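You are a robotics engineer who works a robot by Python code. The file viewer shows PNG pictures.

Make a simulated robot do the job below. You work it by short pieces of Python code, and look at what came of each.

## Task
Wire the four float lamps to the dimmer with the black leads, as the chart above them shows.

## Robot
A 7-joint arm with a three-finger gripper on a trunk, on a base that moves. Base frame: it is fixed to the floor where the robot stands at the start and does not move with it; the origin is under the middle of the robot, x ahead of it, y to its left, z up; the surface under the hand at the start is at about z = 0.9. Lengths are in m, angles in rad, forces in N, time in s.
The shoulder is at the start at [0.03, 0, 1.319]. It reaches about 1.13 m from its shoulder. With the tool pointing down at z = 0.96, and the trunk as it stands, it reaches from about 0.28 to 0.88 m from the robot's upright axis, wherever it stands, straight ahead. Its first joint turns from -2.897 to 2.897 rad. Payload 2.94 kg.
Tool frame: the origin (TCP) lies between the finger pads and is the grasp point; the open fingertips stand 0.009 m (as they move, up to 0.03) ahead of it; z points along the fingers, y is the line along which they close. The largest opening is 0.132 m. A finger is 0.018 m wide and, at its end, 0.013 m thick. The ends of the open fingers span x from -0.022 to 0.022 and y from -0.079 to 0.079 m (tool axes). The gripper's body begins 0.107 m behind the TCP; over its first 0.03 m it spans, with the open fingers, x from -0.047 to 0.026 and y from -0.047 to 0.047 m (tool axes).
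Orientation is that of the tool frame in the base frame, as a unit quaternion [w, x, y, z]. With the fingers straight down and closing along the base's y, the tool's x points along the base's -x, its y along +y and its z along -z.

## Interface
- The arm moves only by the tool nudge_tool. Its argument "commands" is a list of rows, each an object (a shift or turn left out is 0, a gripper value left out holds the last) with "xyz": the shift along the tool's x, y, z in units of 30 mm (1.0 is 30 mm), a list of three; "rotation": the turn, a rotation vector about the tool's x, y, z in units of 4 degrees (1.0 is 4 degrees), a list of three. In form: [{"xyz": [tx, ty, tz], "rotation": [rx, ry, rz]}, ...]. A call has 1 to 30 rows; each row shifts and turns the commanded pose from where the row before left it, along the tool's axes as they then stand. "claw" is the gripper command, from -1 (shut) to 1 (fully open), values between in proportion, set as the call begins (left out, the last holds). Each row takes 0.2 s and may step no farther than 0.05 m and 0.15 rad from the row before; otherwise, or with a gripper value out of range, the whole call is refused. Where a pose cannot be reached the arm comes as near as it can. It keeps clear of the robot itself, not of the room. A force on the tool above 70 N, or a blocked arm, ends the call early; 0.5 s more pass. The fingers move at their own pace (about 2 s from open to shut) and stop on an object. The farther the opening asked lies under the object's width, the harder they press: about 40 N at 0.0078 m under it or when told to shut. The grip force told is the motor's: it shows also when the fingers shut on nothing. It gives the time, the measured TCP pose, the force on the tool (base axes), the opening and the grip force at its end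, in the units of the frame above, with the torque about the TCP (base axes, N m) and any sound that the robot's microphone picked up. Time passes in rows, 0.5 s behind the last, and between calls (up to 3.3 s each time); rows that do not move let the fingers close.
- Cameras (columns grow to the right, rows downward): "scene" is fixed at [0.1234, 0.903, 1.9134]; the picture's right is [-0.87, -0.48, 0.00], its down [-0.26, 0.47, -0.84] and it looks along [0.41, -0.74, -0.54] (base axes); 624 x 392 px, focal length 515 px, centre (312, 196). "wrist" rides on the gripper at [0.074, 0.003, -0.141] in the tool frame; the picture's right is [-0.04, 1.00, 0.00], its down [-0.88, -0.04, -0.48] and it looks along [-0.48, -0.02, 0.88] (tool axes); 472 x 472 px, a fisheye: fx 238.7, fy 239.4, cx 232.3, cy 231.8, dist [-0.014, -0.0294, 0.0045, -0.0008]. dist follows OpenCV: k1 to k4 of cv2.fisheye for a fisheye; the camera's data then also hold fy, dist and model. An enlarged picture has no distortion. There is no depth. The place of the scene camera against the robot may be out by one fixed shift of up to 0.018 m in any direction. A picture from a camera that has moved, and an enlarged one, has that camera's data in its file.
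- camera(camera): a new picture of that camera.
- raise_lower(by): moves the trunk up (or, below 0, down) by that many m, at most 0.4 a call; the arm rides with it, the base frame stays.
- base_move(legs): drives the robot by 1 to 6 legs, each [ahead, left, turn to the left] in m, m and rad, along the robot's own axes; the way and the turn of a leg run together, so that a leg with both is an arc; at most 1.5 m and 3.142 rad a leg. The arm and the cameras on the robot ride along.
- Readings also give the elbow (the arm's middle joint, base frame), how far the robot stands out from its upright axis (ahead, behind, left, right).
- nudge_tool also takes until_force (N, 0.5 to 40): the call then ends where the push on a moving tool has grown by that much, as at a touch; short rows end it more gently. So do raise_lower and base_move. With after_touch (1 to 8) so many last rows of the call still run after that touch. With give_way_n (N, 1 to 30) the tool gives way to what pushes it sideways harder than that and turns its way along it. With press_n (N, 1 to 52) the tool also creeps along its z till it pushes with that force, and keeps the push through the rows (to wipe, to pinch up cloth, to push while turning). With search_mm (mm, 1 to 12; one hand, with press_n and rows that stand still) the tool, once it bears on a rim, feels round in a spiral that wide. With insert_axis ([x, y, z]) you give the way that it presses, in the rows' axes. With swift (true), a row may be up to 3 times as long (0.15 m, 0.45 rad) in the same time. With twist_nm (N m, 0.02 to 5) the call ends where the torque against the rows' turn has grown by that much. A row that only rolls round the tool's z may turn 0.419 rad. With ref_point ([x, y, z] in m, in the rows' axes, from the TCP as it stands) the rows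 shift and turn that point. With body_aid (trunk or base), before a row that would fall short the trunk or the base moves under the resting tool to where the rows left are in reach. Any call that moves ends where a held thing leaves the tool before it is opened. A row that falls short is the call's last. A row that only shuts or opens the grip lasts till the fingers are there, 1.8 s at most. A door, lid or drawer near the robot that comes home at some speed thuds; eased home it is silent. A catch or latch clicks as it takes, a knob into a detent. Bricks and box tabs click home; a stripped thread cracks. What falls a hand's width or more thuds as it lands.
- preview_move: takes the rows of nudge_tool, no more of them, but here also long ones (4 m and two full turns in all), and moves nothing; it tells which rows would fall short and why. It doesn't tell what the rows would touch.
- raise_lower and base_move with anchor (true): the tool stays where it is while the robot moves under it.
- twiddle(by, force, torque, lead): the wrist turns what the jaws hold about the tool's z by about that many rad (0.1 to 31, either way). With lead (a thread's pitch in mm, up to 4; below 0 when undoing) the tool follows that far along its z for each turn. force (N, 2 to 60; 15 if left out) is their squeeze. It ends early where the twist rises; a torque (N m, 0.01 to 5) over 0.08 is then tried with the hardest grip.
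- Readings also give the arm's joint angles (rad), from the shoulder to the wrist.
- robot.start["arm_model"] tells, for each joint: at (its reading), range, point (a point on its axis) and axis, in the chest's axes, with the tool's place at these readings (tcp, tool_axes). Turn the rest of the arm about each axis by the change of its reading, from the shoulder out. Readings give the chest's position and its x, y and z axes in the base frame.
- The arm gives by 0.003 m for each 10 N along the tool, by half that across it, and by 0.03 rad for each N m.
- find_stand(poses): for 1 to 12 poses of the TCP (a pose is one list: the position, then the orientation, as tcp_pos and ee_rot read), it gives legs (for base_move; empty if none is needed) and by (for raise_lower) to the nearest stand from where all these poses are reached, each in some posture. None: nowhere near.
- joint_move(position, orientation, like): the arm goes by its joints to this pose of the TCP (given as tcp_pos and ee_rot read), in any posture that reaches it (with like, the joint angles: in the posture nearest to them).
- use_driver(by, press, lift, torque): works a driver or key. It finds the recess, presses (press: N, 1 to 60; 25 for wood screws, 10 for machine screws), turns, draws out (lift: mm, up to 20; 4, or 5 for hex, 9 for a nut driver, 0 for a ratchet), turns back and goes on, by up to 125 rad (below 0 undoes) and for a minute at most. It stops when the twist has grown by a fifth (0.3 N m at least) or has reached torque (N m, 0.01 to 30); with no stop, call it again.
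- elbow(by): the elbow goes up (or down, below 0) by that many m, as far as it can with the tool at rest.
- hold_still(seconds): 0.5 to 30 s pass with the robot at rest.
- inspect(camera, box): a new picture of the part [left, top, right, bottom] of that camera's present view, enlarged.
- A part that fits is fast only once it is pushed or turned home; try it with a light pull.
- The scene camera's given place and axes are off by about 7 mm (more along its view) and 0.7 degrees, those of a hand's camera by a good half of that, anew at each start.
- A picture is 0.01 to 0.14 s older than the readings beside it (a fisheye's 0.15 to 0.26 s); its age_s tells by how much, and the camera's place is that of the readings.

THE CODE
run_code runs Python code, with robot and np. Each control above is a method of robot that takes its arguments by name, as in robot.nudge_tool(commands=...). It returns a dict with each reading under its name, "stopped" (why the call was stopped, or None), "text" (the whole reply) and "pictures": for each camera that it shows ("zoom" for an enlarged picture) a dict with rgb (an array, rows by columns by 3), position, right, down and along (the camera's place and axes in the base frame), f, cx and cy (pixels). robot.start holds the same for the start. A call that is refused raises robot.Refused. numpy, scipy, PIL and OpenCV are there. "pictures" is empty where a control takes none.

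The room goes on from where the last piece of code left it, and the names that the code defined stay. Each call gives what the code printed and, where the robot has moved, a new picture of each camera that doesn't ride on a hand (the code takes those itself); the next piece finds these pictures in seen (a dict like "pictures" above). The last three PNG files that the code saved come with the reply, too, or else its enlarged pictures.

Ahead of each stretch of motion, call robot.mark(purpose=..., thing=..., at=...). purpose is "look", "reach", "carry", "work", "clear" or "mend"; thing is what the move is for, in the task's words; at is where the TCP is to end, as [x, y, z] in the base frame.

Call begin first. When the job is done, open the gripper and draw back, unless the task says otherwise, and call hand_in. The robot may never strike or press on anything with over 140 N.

Request:
begin()

```text
The code runs in /workdir/runs/start0.
t: 0.0
tcp_pos: [0.4493, -0.2148, 1.2779]
ee_rot: [-0.001, 0.0, 1.0, 0.0]
ft_force: [0.5, -1.0, 0.7]
wrist_torque: [0.0, 0.02, -0.02]
gripper_width: 0.132
grasp_force: 0.0
joint angles: [0.478, -0.035, 0.351, 1.845, 0.002, 0.981, -0.478]
elbow: [0.1192, -0.0446, 1.7391]
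trunk travel left (down, up): [-0.383, 0.157]
robot x, y, heading: [0.0016, -0.0017, 0.003]
stands out: [0.513, 0.27, 0.273, 0.304]
chest position: [0.005, -0.0008, 1.3185]
chest axes: [[1.0, 0.0, -0.0031], [0.0, 1.0, 0.0004], [0.0031, -0.0004, 1.0]]
at 0 s; pictures: scene
```

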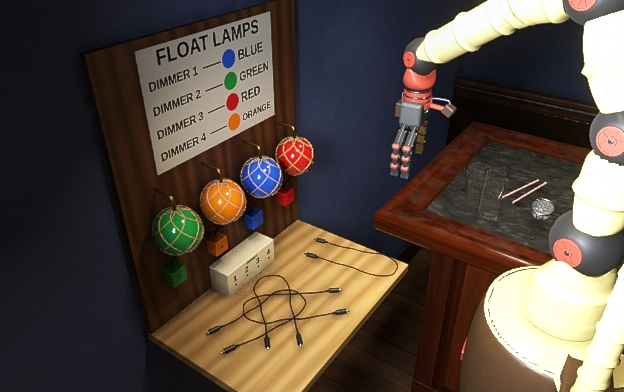

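```python
import numpy as np, cv2
from PIL import Image
print(robot.start.keys())
print(robot.start['arm_model'])
print({k:(v if k!='rgb' else v.shape) for k,v in robot.start['pictures']['scene'].items()})
def save(p,name,s=1):
    im=Image.fromarray(p['rgb'] if isinstance(p,dict) else p)
    if s!=1: im=im.resize((int(im.width*s),int(im.height*s)),Image.LANCZOS)
    im.save(name)
w=robot.camera(camera='wrist')
print({k:(v if k!='rgb' else v.shape) for k,v in w['pictures']['wrist'].items()})
save(w['pictures']['wrist'],'w.png',2)
a=robot.inspect(camera='scene',box=[140,130,330,310])
print({k:(v if k!='rgb' else v.shape) for k,v in a['pictures']['zoom'].items()})
save(a['pictures']['zoom'],'a.png')
b=robot.inspect(camera='scene',box=[190,220,410,380])
save(b['pictures']['zoom'],'b.png')
```

```text
dict_keys(['stopped', 'text', 't', 'tcp_pos', 'ee_rot', 'ft_force', 'wrist_torque', 'gripper_width', 'grasp_force', 'joint angles', 'elbow', 'trunk travel left (down, up)', 'robot x, y, heading', 'stands out', 'chest position', 'chest axes', 'pictures', 'arm_model'])
{'at': [0.4777, -0.03508, 0.34994, 1.84429, 0.00105, 0.9807, -0.47839], 'range': [[-2.86234, 2.86234], [-1.46608, 2.05949], [-0.45379, 1.65806], [0.03491, 2.56563], [-2.86234, 2.86234], [-2.00713, 2.00713], [-3.00197, 3.00197]], 'point': [[0.0264, 0.0005, -0.1768], [0.0259, 0.0005, 0.0012], [0.0182, 0.0042, 0.2246], [0.1141, -0.0457, 0.4247], [0.2323, -0.1068, 0.3863], [0.4402, -0.2143, 0.2312], [0.4405, -0.2143, 0.1612]], 'axis': [[0.0031, -0.0004, -1.0], [0.4598, 0.888, 0.0011], [0.4598, 0.888, 0.0011], [0.4598, 0.888, 0.0011], [0.7404, -0.3827, -0.5525], [0.4603, 0.8878, 0.002], [0.0051, -0.0004, -1.0]], 'slides': [False, False, False, False, False, False, False], 'tcp': [0.4415, -0.2144, -0.0368], 'tool_axes':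 [[-1.0, 0.0, -0.0051], [0.0, 1.0, -0.0004], [0.0051, -0.0004, -1.0]]}
{'position': array([0.1234, 0.903 , 1.9134]), 'right': array([-0.8746, -0.4848,  0.    ]), 'down': array([-0.2621,  0.4729, -0.8412]), 'along': array([ 0.4078, -0.7358, -0.5407]), 'f': 515.2, 'cx': 312.0, 'cy': 196.0, 'age_s': 0.086, 'rgb': (392, 624, 3)}
{'position': array([ 0.3751, -0.2122,  1.418 ]), 'right': array([ 0.0437,  0.9991, -0.0011]), 'down': array([ 0.8792, -0.038 ,  0.4748]), 'along': array([ 0.4743, -0.0218, -0.8801]), 'f': 238.7, 'cx': 232.3, 'cy': 231.8, 'fy': 239.4, 'dist': array([-0.014 , -0.0294,  0.0045, -0.0008]), 'model': 'fisheye', 'age_s': 0.233, 'rgb': (472, 472, 3)}
{'position': array([0.1234, 0.903 , 1.9134]), 'right': array([-0.8746, -0.4848,  0.    ]), 'down': array([-0.2621,  0.4729, -0.8412]), 'along': array([ 0.4078, -0.7358, -0.5407]), 'f': 1121.9, 'cx': 479.7, 'cy': 143.7, 'age_s': 0.086, 'rgb': (392, 624, 3)}
at 0 s; pictures: w.png, a.png, b.png
```

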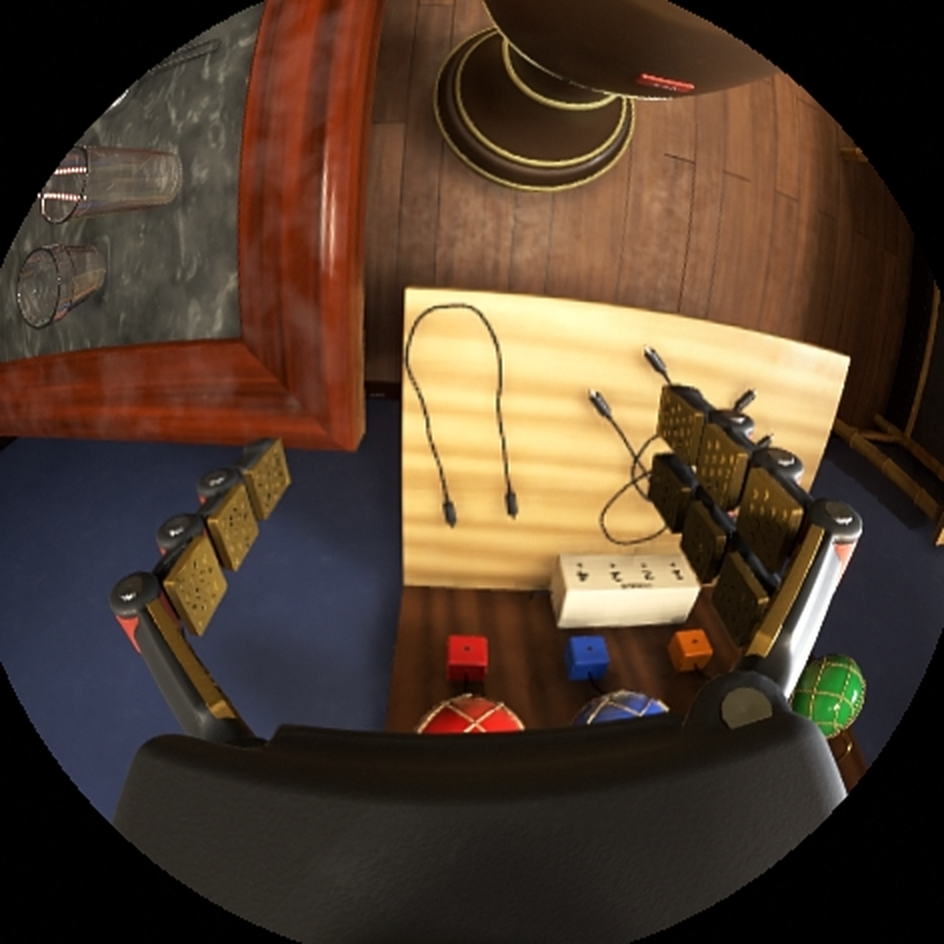

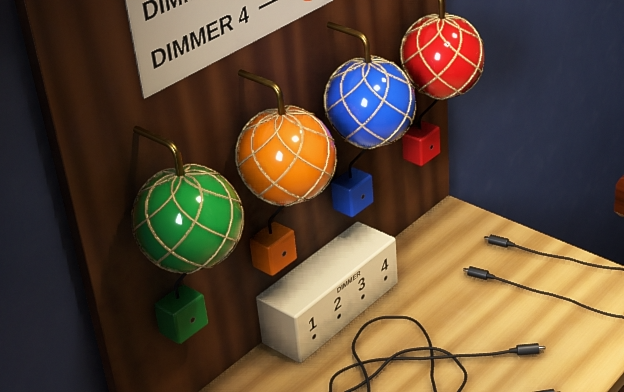

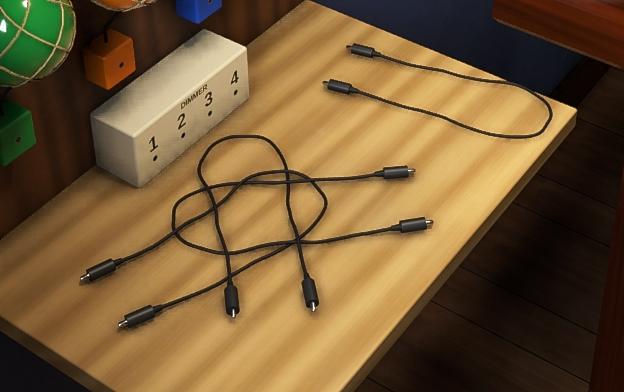

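```python
def zoom(cam,box,name=None,s=1):
    p=robot.inspect(camera=cam,box=list(box))['pictures']['zoom']
    if name: save(p,name,s)
    return p
z1=zoom('scene',[235,262,325,322],'a.png',2)
z2=zoom('scene',[200,225,290,300],'b.png',2)
z3=zoom('scene',[200,305,310,365],'c.png',2)
```

```text
at 0 s; pictures: a.png, b.png, c.png
```

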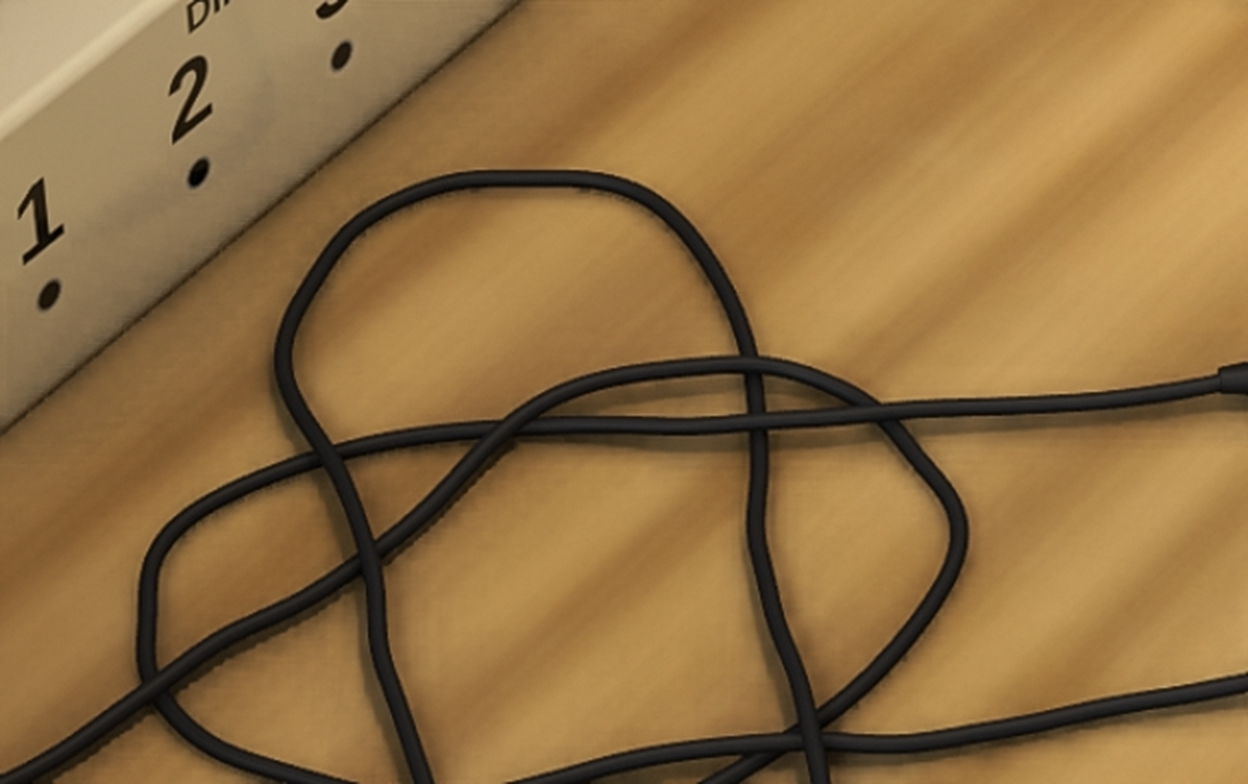

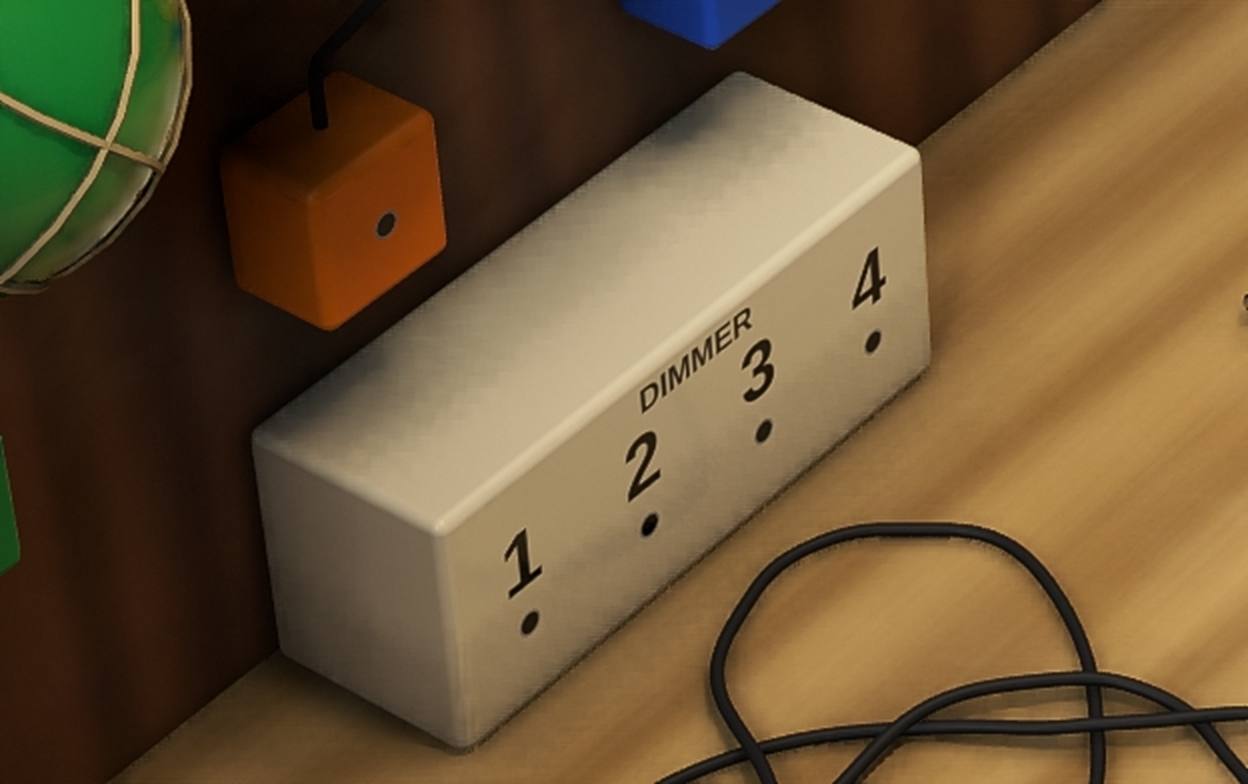

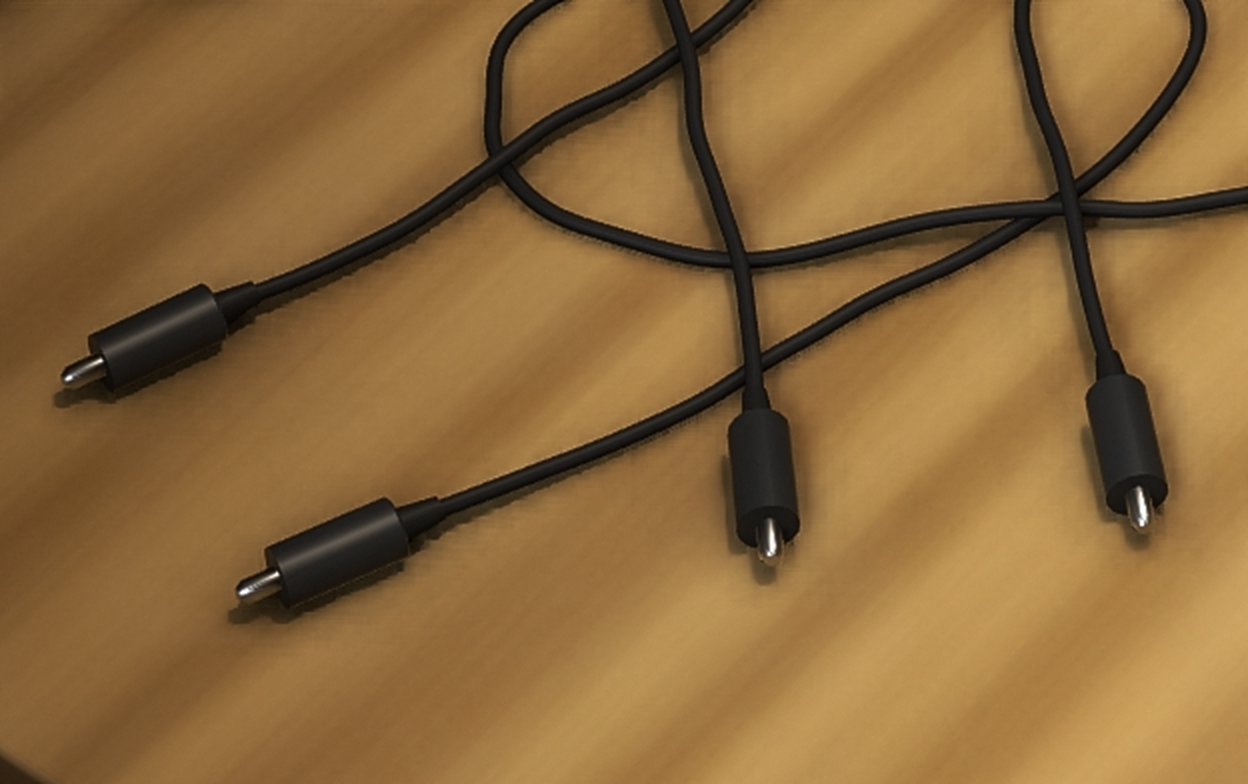

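```python
w1=zoom('wrist',[270,265,360,345],'a.png',2)
w2=zoom('wrist',[205,220,275,280],'b.png',2)
w3=zoom('scene',[130,5,290,180],'c.png',2)
print({k:(v if k!='rgb' else v.shape) for k,v in w1.items()})
```

```text
{'position': array([ 0.3751, -0.2122,  1.418 ]), 'right': array([ 0.0437,  0.9991, -0.0011]), 'down': array([ 0.8792, -0.038 ,  0.4748]), 'along': array([ 0.4743, -0.0218, -0.8801]), 'f': 938.3, 'cx': -150.6, 'cy': -105.3, 'age_s': 0.233, 'rgb': (472, 472, 3)}
at 0 s; pictures: a.png, b.png, c.png
```

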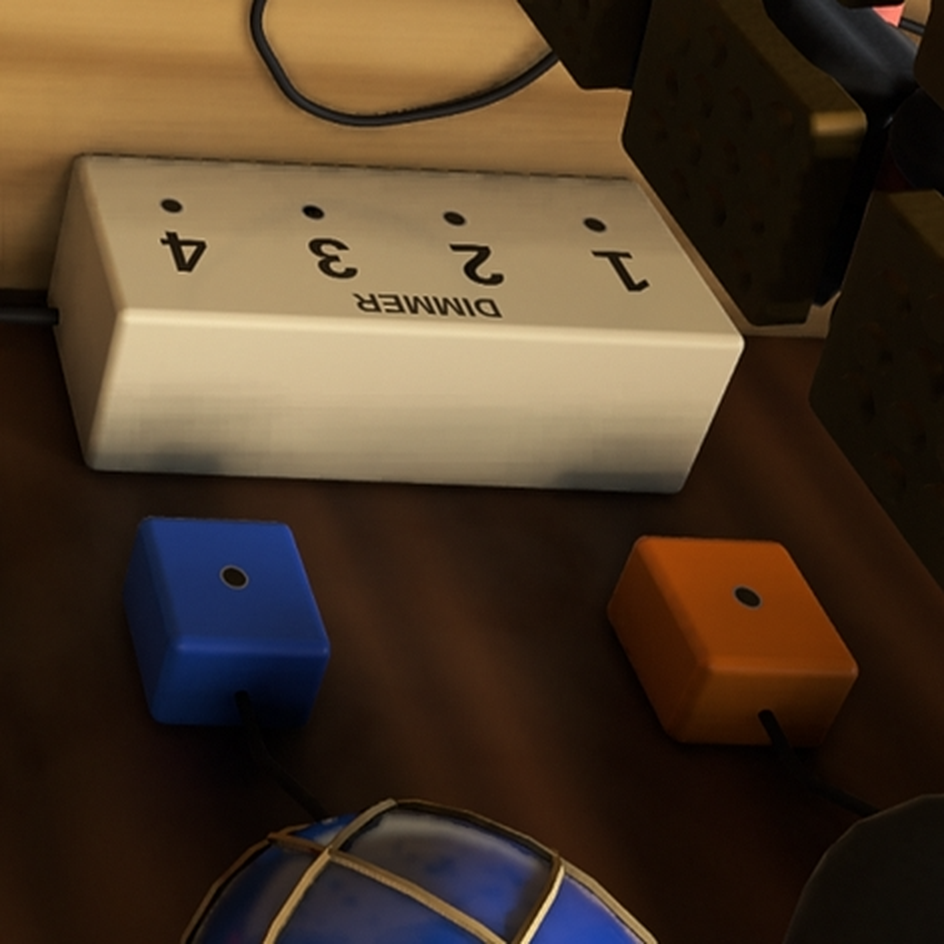

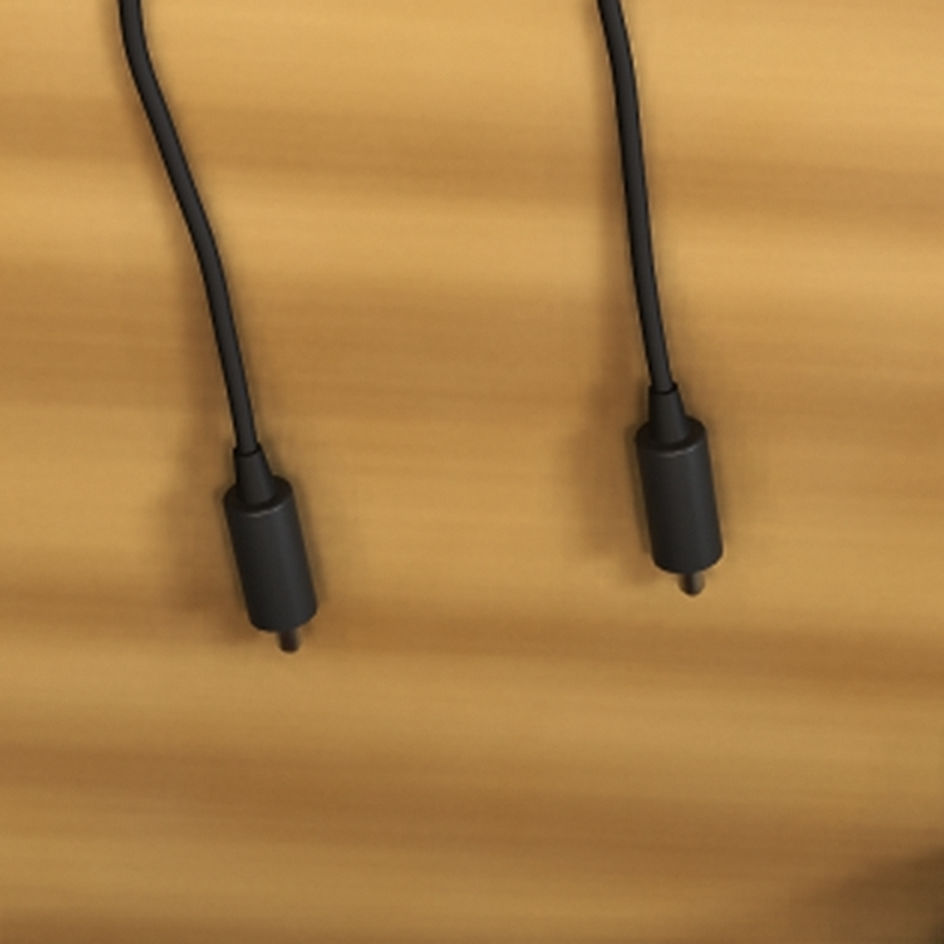

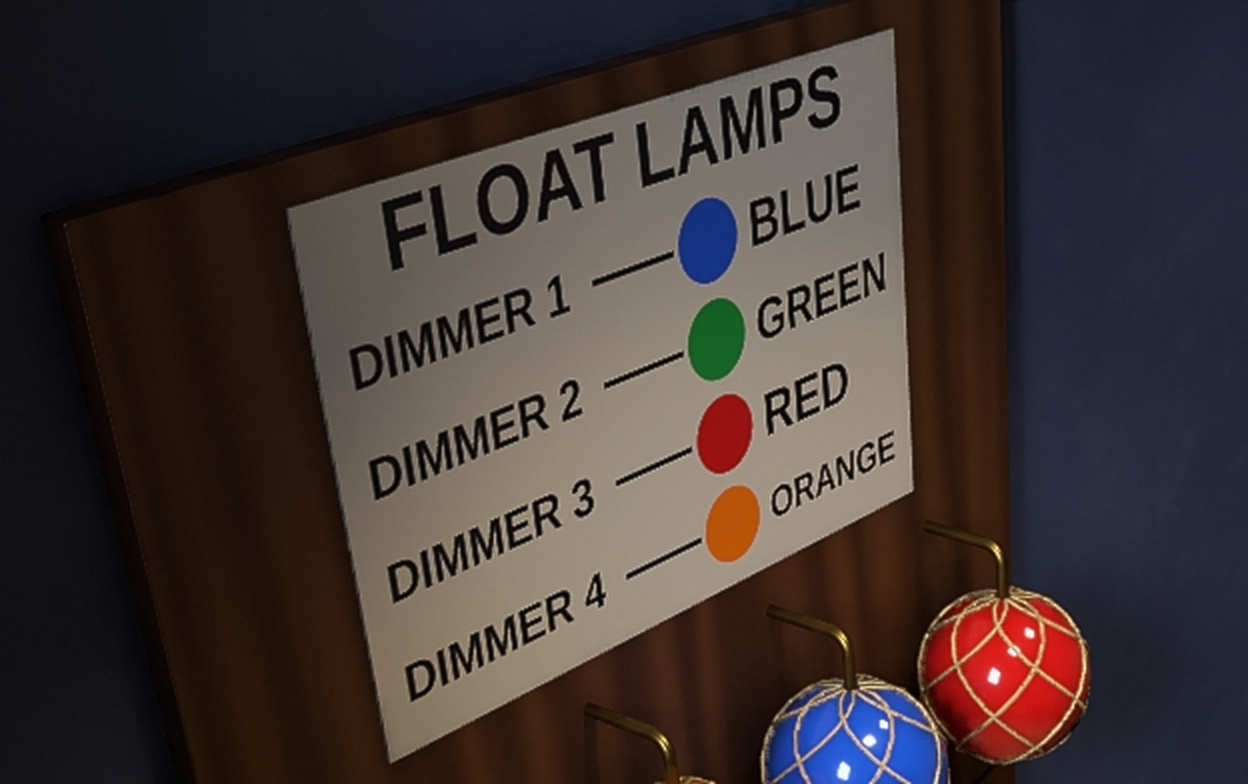

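```python
from scipy.spatial.transform import Rotation as Rot, Slerp
np.set_printoptions(precision=4,suppress=True,linewidth=160)
def camR(p): return np.stack([p['right'],p['down'],p['along']],1)
def ray(p,u,v):
    if p.get('model')=='fisheye':
        K=np.array([[p['f'],0,p['cx']],[0,p['fy'],p['cy']],[0,0,1.]])
        xy=cv2.fisheye.undistortPoints(np.array([[[u,v]]],float),K,np.array(p['dist'],float))[0,0]
    else:
        xy=[(u-p['cx'])/p['f'],(v-p['cy'])/p.get('fy',p['f'])]
    d=camR(p)@np.array([xy[0],xy[1],1.]); return np.array(p['position'],float),d/np.linalg.norm(d)
def proj(p,X):
    c=np.linalg.solve(camR(p),np.array(X,float)-p['position'])
    if p.get('model')=='fisheye':
        r=np.hypot(c[0],c[1]); th=np.arctan2(r,c[2]); k=p['dist']
        td=th*(1+k[0]*th**2+k[1]*th**4+k[2]*th**6+k[3]*th**8)
        return np.array([p['cx']+p['f']*td*c[0]/r,p['cy']+p['fy']*td*c[1]/r])
    return np.array([p['cx']+p['f']*c[0]/c[2],p['cy']+p.get('fy',p['f'])*c[1]/c[2]])
def tri(rays):
    A=np.zeros((3,3));b=np.zeros(3)
    for o,d in rays:
        M=np.eye(3)-np.outer(d,d);A+=M;b+=M@o
    X=np.linalg.solve(A,b)
    return X,[float(np.linalg.norm(np.cross(X-o,d))) for o,d in rays]
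def hit(r,ax,val):
    o,d=r; return o+d*(val-o[ax])/d[ax]
def r2(p,u,v,s=2): return ray(p,u/s,v/s)
pts={'d1':((530,622),(595,225)),'d2':((650,524),(454,218)),'d3':((764,431),(313,212)),'d4':((873,342),(171,206)),'or':((386,224),(747,597)),
 'box_tfl':((440,530),(743,341)),'box_tfr':((919,151),(123,316)),'box_tbl':((253,436),(682,491)),'box_tbr':((740,71),(88,468))}
for k,(a_,b_) in pts.items():
    print(k,*tri([r2(z2,*a_),r2(w1,*b_)]))
s1=zoom('scene',[295,228,345,265],'a.png',2)
s2=zoom('scene',[235,180,305,235],'b.png',2)
w3=zoom('wrist',[205,300,275,370],'c.png',2)
```

```text
d1 [0.8223 0.0707 0.9319] [0.004495679947581449, 0.004495679947581126]
d2 [0.8174 0.0229 0.9314] [0.004335851637705972, 0.004335851637705887]
d3 [ 0.8127 -0.0249  0.931 ] [0.00399971303677753, 0.003999713036777303]
d4 [ 0.8081 -0.0728  0.9304] [0.003662106587364207, 0.003662106587364029]
or [0.8565 0.0707 1.0523] [0.004435449533596305, 0.004435449533596257]
box_tfl [0.8268 0.0969 0.9822] [0.004623361998438949, 0.0046233619984388085]
box_tfr [ 0.8073 -0.099   0.9812] [0.0035071851588071076, 0.003507185158806947]
box_tbl [0.8927 0.0911 0.9825] [0.0039745530434501, 0.0039745530434500895]
box_tbr [ 0.8737 -0.1063  0.981 ] [0.0029588909384582257, 0.002958890938458566]
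at 0 s; pictures: a.png, b.png, c.png
```

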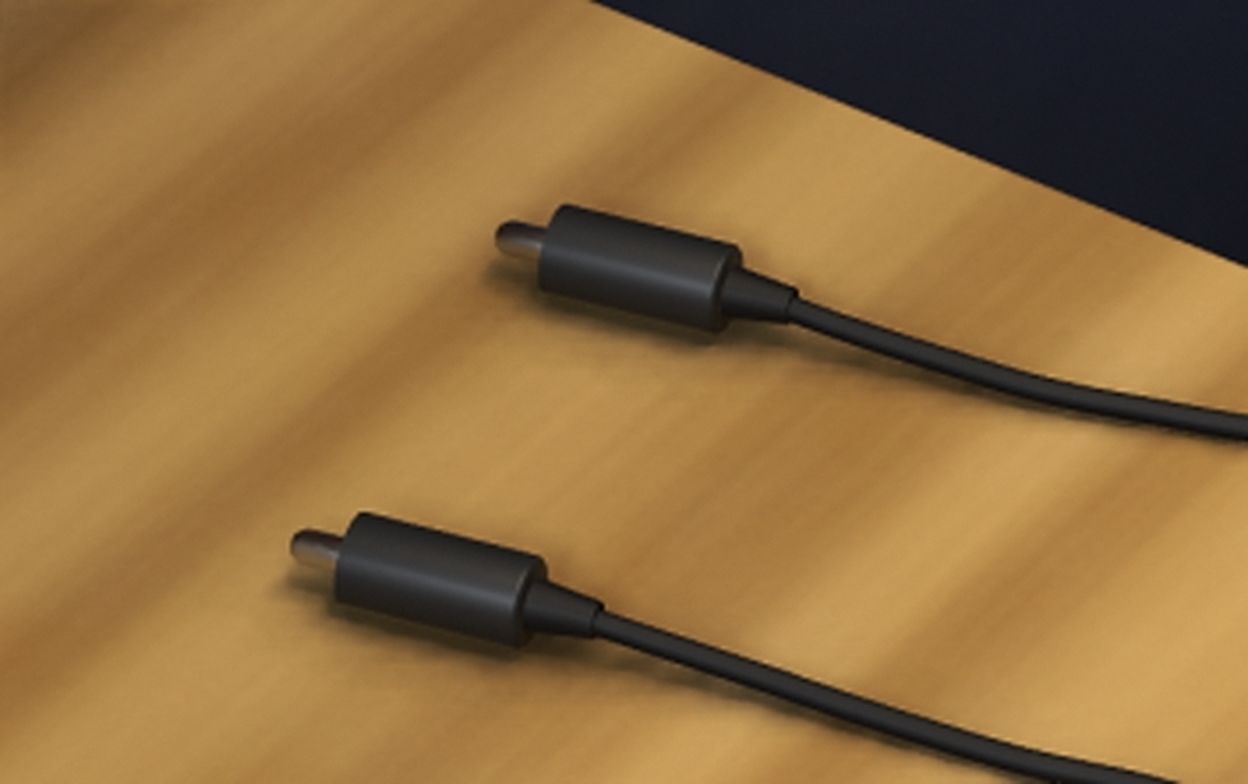

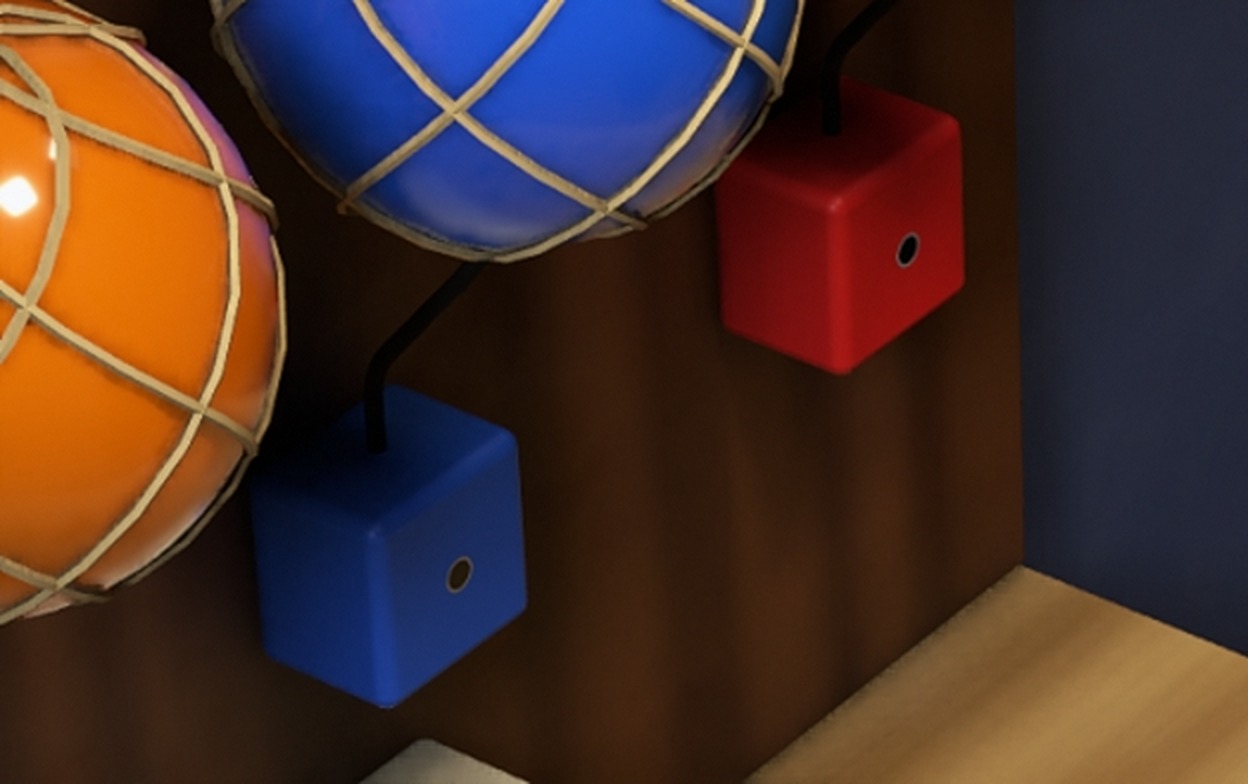

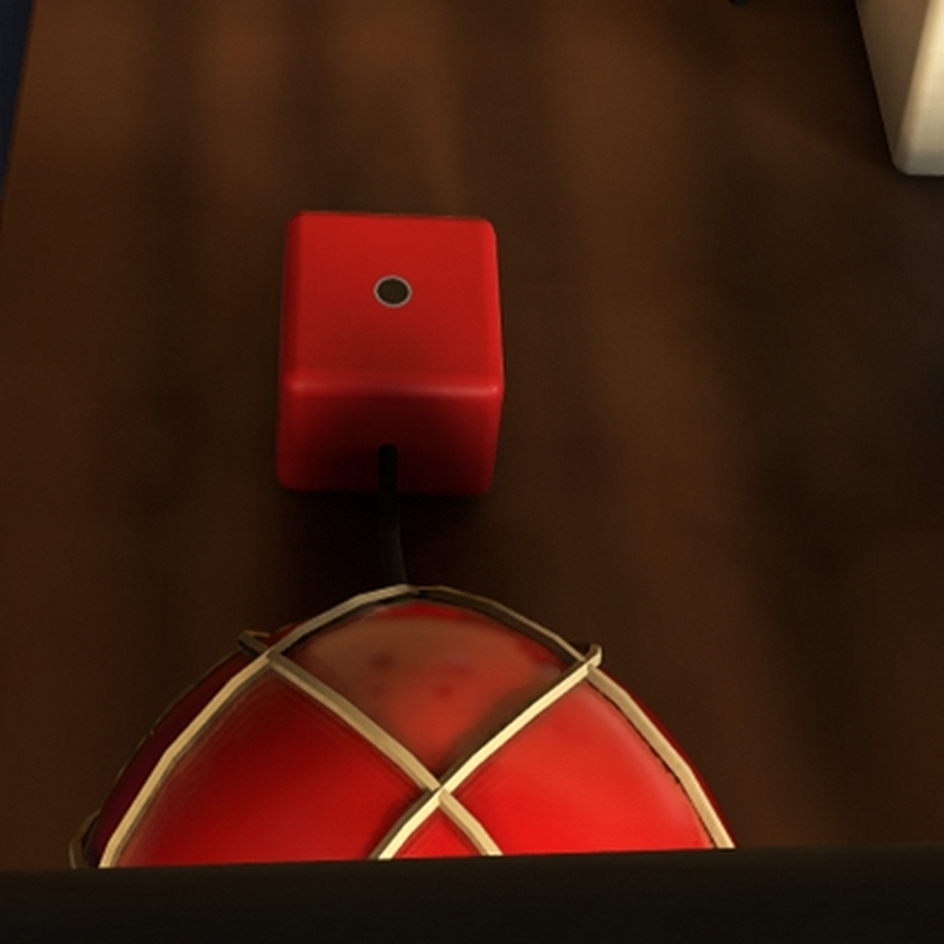

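```python
print('blue',*tri([r2(s2,459,575),r2(w1,234,577)]))
print('red',*tri([r2(s2,908,250),r2(w3,393,291)]))
print('A1 tip',*tri([r2(s1,497,234),r2(w2,291,652)]))
print('A2 tip',*tri([r2(s1,292,543),r2(w2,693,595)]))
print('A1 rel',*tri([r2(s1,795,306),r2(w2,247,450)]))
print('A2 rel',*tri([r2(s1,602,620),r2(w2,663,388)]))
S0=robot.start['pictures']['scene']; W0=w['pictures']['wrist']
print('green ball',*tri([ray(S0,178,230),r2(W0,827,696)]))
print('corner near right',*tri([ray(S0,408,264),r2(W0,406,289)]))
print('corner far right',*tri([ray(S0,298,219),r2(W0,404,586)]))
print('corner near left',hit(r2(W0,850,357),2,0.9))
print('corner far left',hit(ray(S0,149,334),2,0.9))
for n,(u,v) in dict(B1t=(63,381),B1r=(255,294),B2t=(237,596),B2r=(440,508),C1t=(770,566),C1r=(755,392),C2t=(1143,533),C2r=(1105,352)).items():
    print(n,hit(r2(z3,u,v),2,0.908))
s3=zoom('scene',[310,275,365,325],'a.png',2)
s4=zoom('scene',[145,185,235,295],'b.png',2)
s5=zoom('scene',[370,30,470,190],'c.png',2)
```

```text
blue [ 0.8417 -0.0787  1.0509] [0.0034395542290834346, 0.0034395542290835785]
red [ 0.8273 -0.2292  1.0492] [0.002574178066354352, 0.0025741780663542674]
A1 tip [ 0.7497 -0.2443  0.9075] [0.0029451147115606762, 0.0029451147115608207]
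A2 tip [ 0.7391 -0.1643  0.9086] [0.0034151107839737443, 0.0034151107839739073]
A1 rel [ 0.7017 -0.25    0.908 ] [0.003188897760636064, 0.003188897760636206]
A2 rel [ 0.691  -0.1702  0.9092] [0.0036290980748224302, 0.0036290980748226796]
green ball [0.8475 0.2231 1.2059] [0.006673654429562008, 0.006673654429562096]
corner near right [ 0.4429 -0.277   0.9068] [0.005204785007575299, 0.005204785007575172]
corner far right [ 0.8567 -0.3239  0.9008] [0.0015742480514667504, 0.0015742480514667097]
corner near left [0.5023 0.3452 0.9   ]
corner far left [0.9361 0.3001 0.9   ]
B1t [0.8036 0.2351 0.908 ]
B1r [0.7818 0.1933 0.908 ]
B2t [0.7322 0.2648 0.908 ]
B2r [0.7081 0.2237 0.908 ]
C1t [0.636  0.2021 0.908 ]
C1r [0.6659 0.1625 0.908 ]
C2t [0.5698 0.155  0.908 ]
C2r [0.6033 0.1143 0.908 ]
at 0 s; pictures: a.png, b.png, c.png
```

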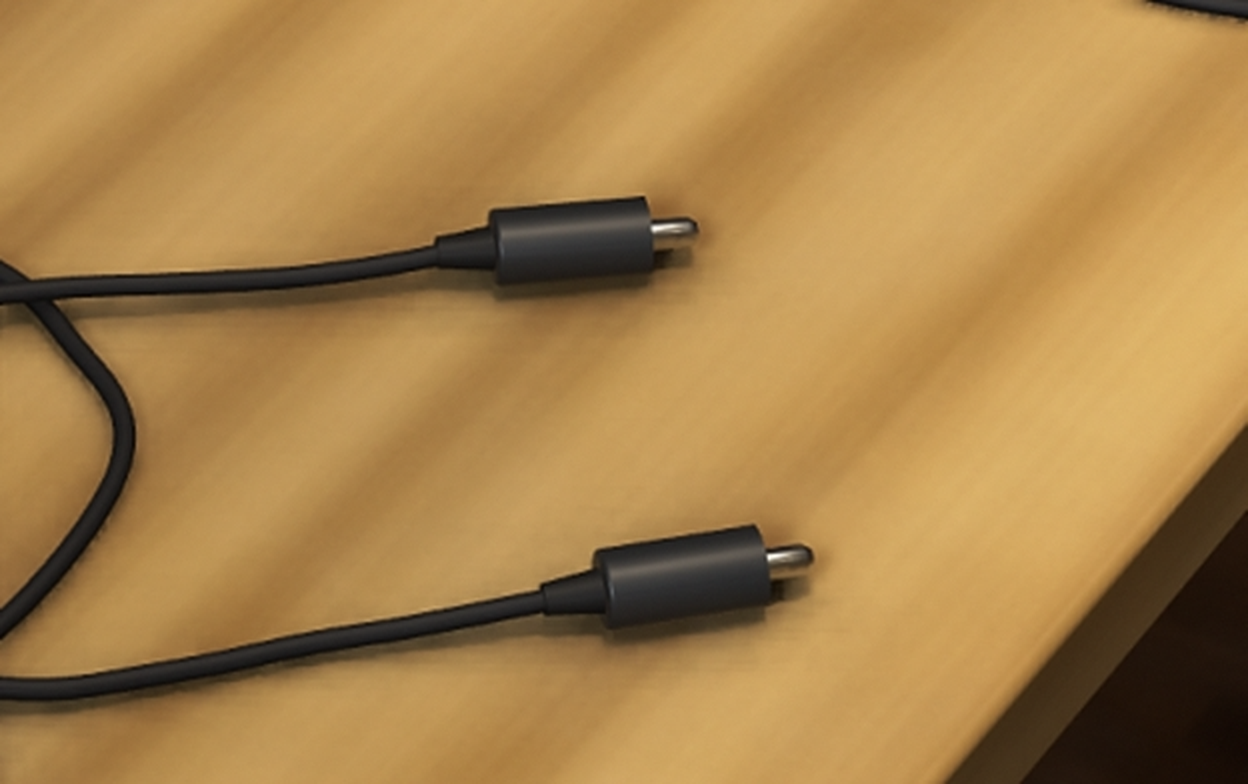

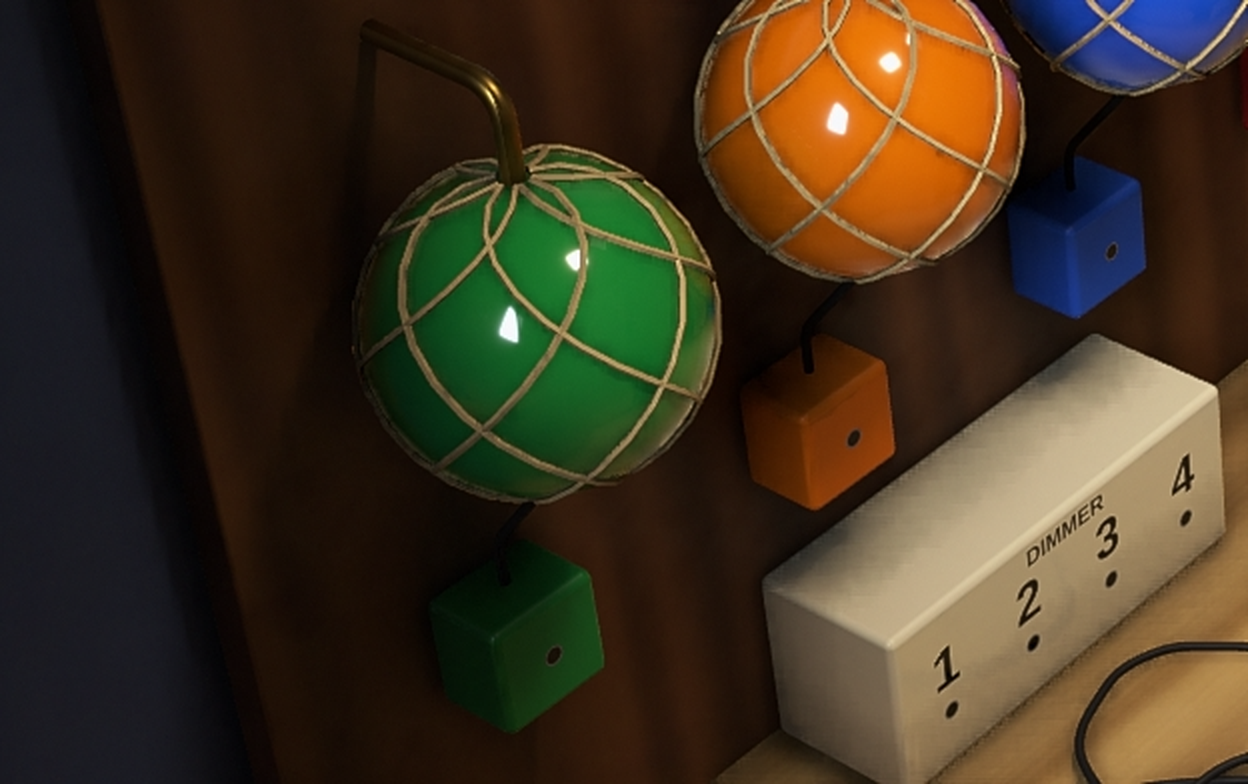

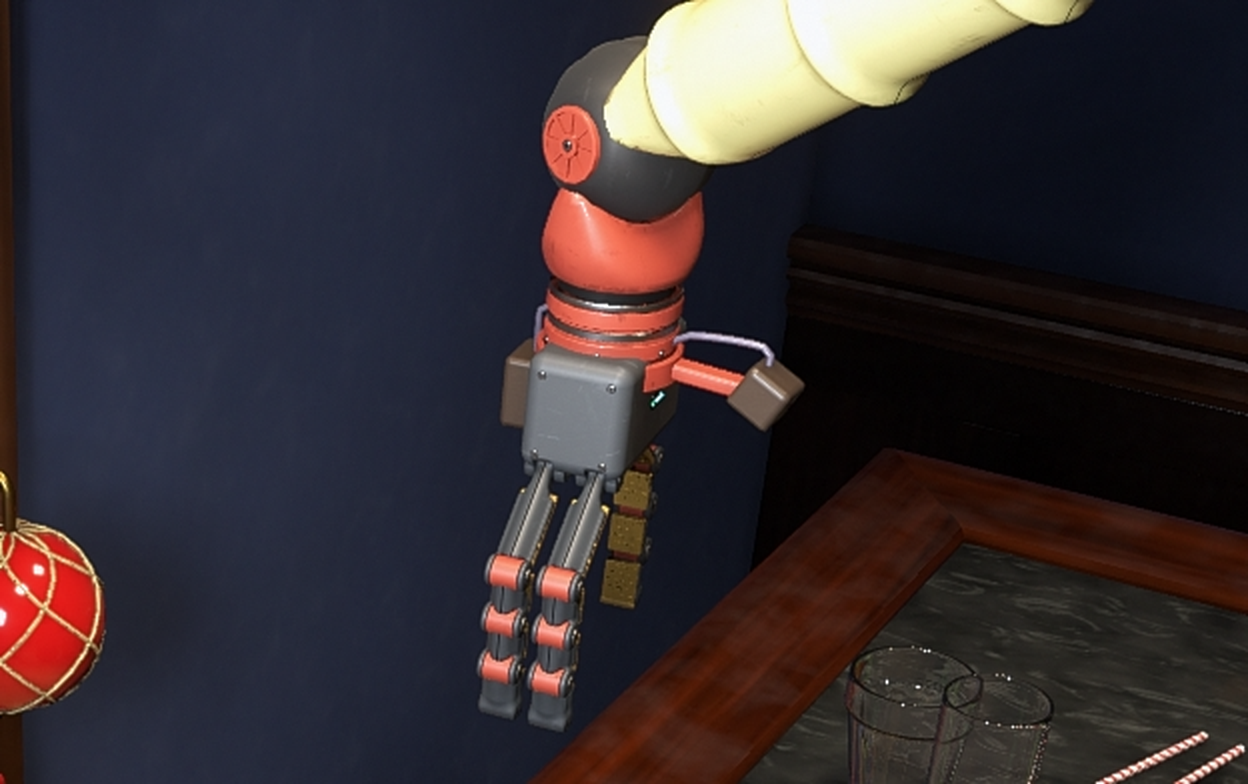

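```python
f1=zoom('wrist',[70,205,170,325],'a.png',2)
f2=zoom('wrist',[310,180,420,300],'b.png',2)
f3=zoom('scene',[380,120,440,185],'c.png',2)
for n,(u,v) in dict(D1t=(698,227),D1r=(437,252),D2t=(813,555),D2r=(542,600)).items():
    print(n,hit(r2(s3,u,v),2,0.908))
print('counter corner',*tri([ray(S0,374,216),r2(W0,352,449)]))
```

```text
D1t [ 0.5714 -0.0808  0.908 ]
D1r [ 0.6094 -0.0523  0.908 ]
D2t [ 0.5184 -0.0176  0.908 ]
D2r [0.5542 0.0143 0.908 ]
counter corner [ 0.5861 -0.3359  0.9959] [0.0045854140716356856, 0.004585414071635517]
at 0 s; pictures: a.png, b.png, c.png
```

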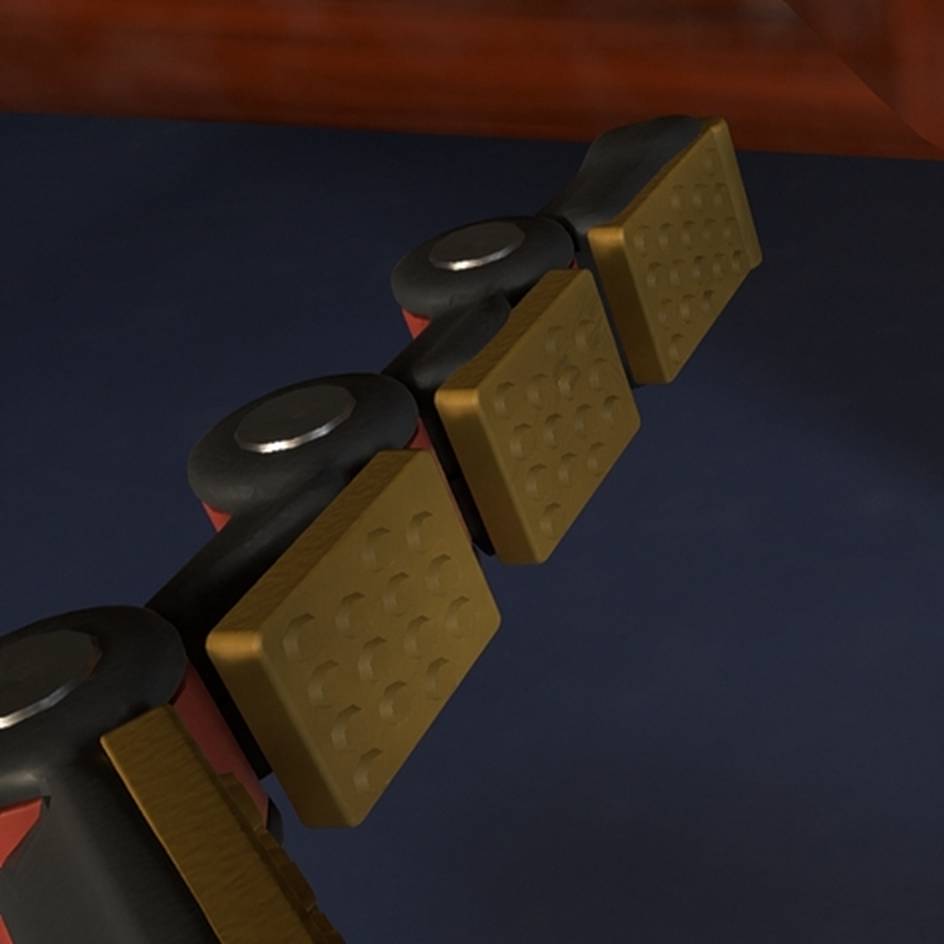

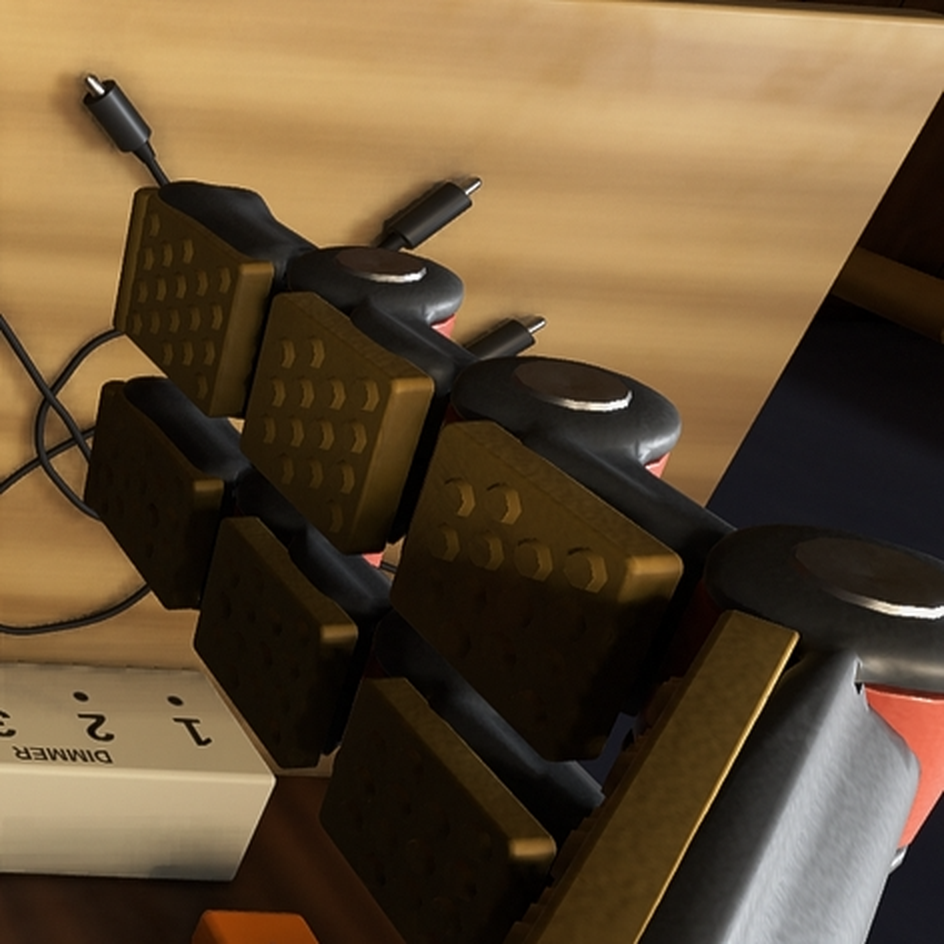

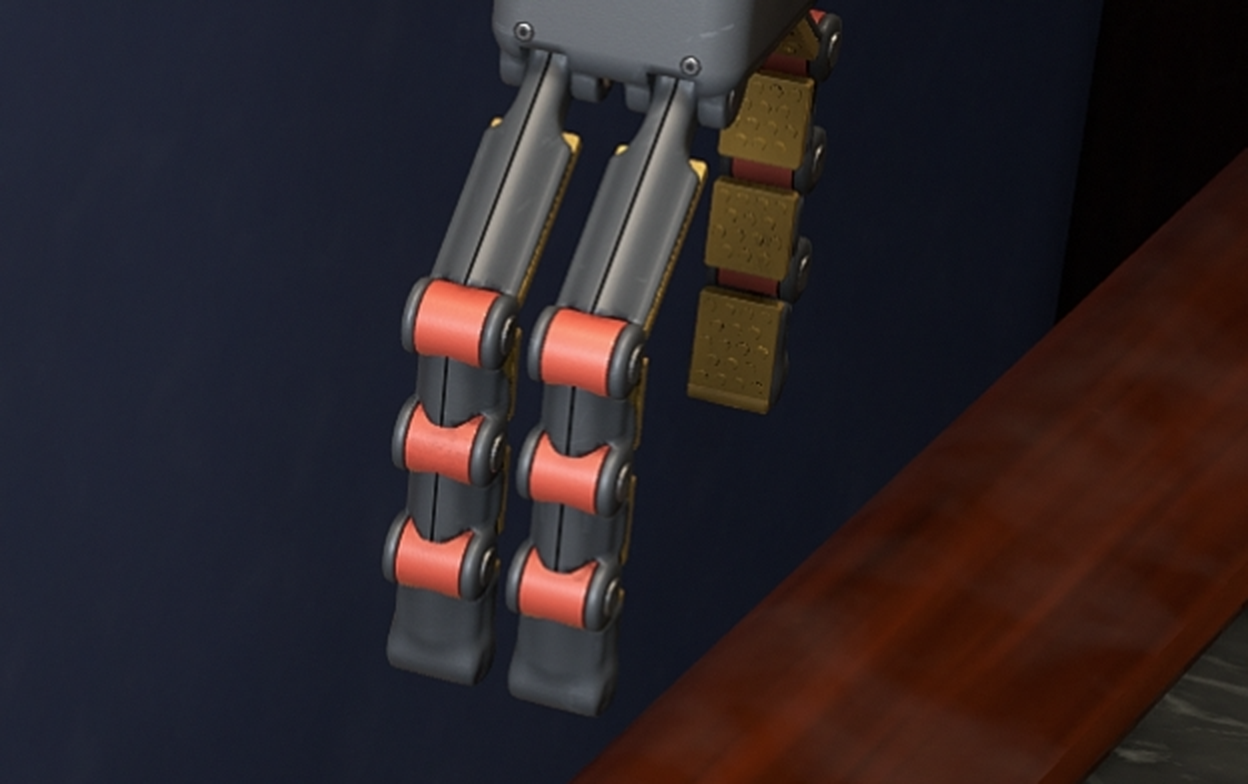

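```python
from scipy.optimize import least_squares
def q2R(q): return Rot.from_quat([q[1],q[2],q[3],q[0]]).as_matrix()
def R2q(R):
    q=Rot.from_matrix(R).as_quat(); return [float(q[3]),float(q[0]),float(q[1]),float(q[2])]
def pose(r): return np.array(r['tcp_pos'],float),q2R(r['ee_rot'])
P0,R0=pose(robot.start)
print(w.keys()); print(w['text'])
print('cam in tool',R0.T@(W0['position']-P0)); print(R0.T@camR(W0))
tips={'th+':(0.009,-0.066,0.009),'th-':(-0.009,-0.066,0.009),'r+':(0.022,0.066,0.009),'r-':(0.004,0.066,0.009),'f+':(-0.004,0.066,0.009),'f-':(-0.022,0.066,0.009)}
for k,t in tips.items():
    X=P0+R0@np.array(t)
    print(k,2*proj(f1 if k[0]=='t' else f2,X),2*proj(f3,X))
```

```text
dict_keys(['stopped', 'text', 'taken', 'pictures'])
taken
cam in tool [ 0.0745  0.0026 -0.14  ]
[[-0.0437 -0.8782 -0.4761]
 [ 0.9991 -0.038  -0.0218]
 [ 0.001  -0.4766  0.8791]]
th+ [734.4955 101.5173] [808.9818 452.5419]
th- [770.2346 240.2607] [729.4182 433.5782]
r+ [109.9561 185.2262] [658.9834 742.5245]
r- [ 87.8435 319.1911] [573.7992 720.3086]
f+ [ 78.7444 374.3161] [536.2599 710.5184]
f- [ 59.7154 489.5992] [452.5066 688.6757]
at 0 s; pictures: none, as the robot has not moved
```

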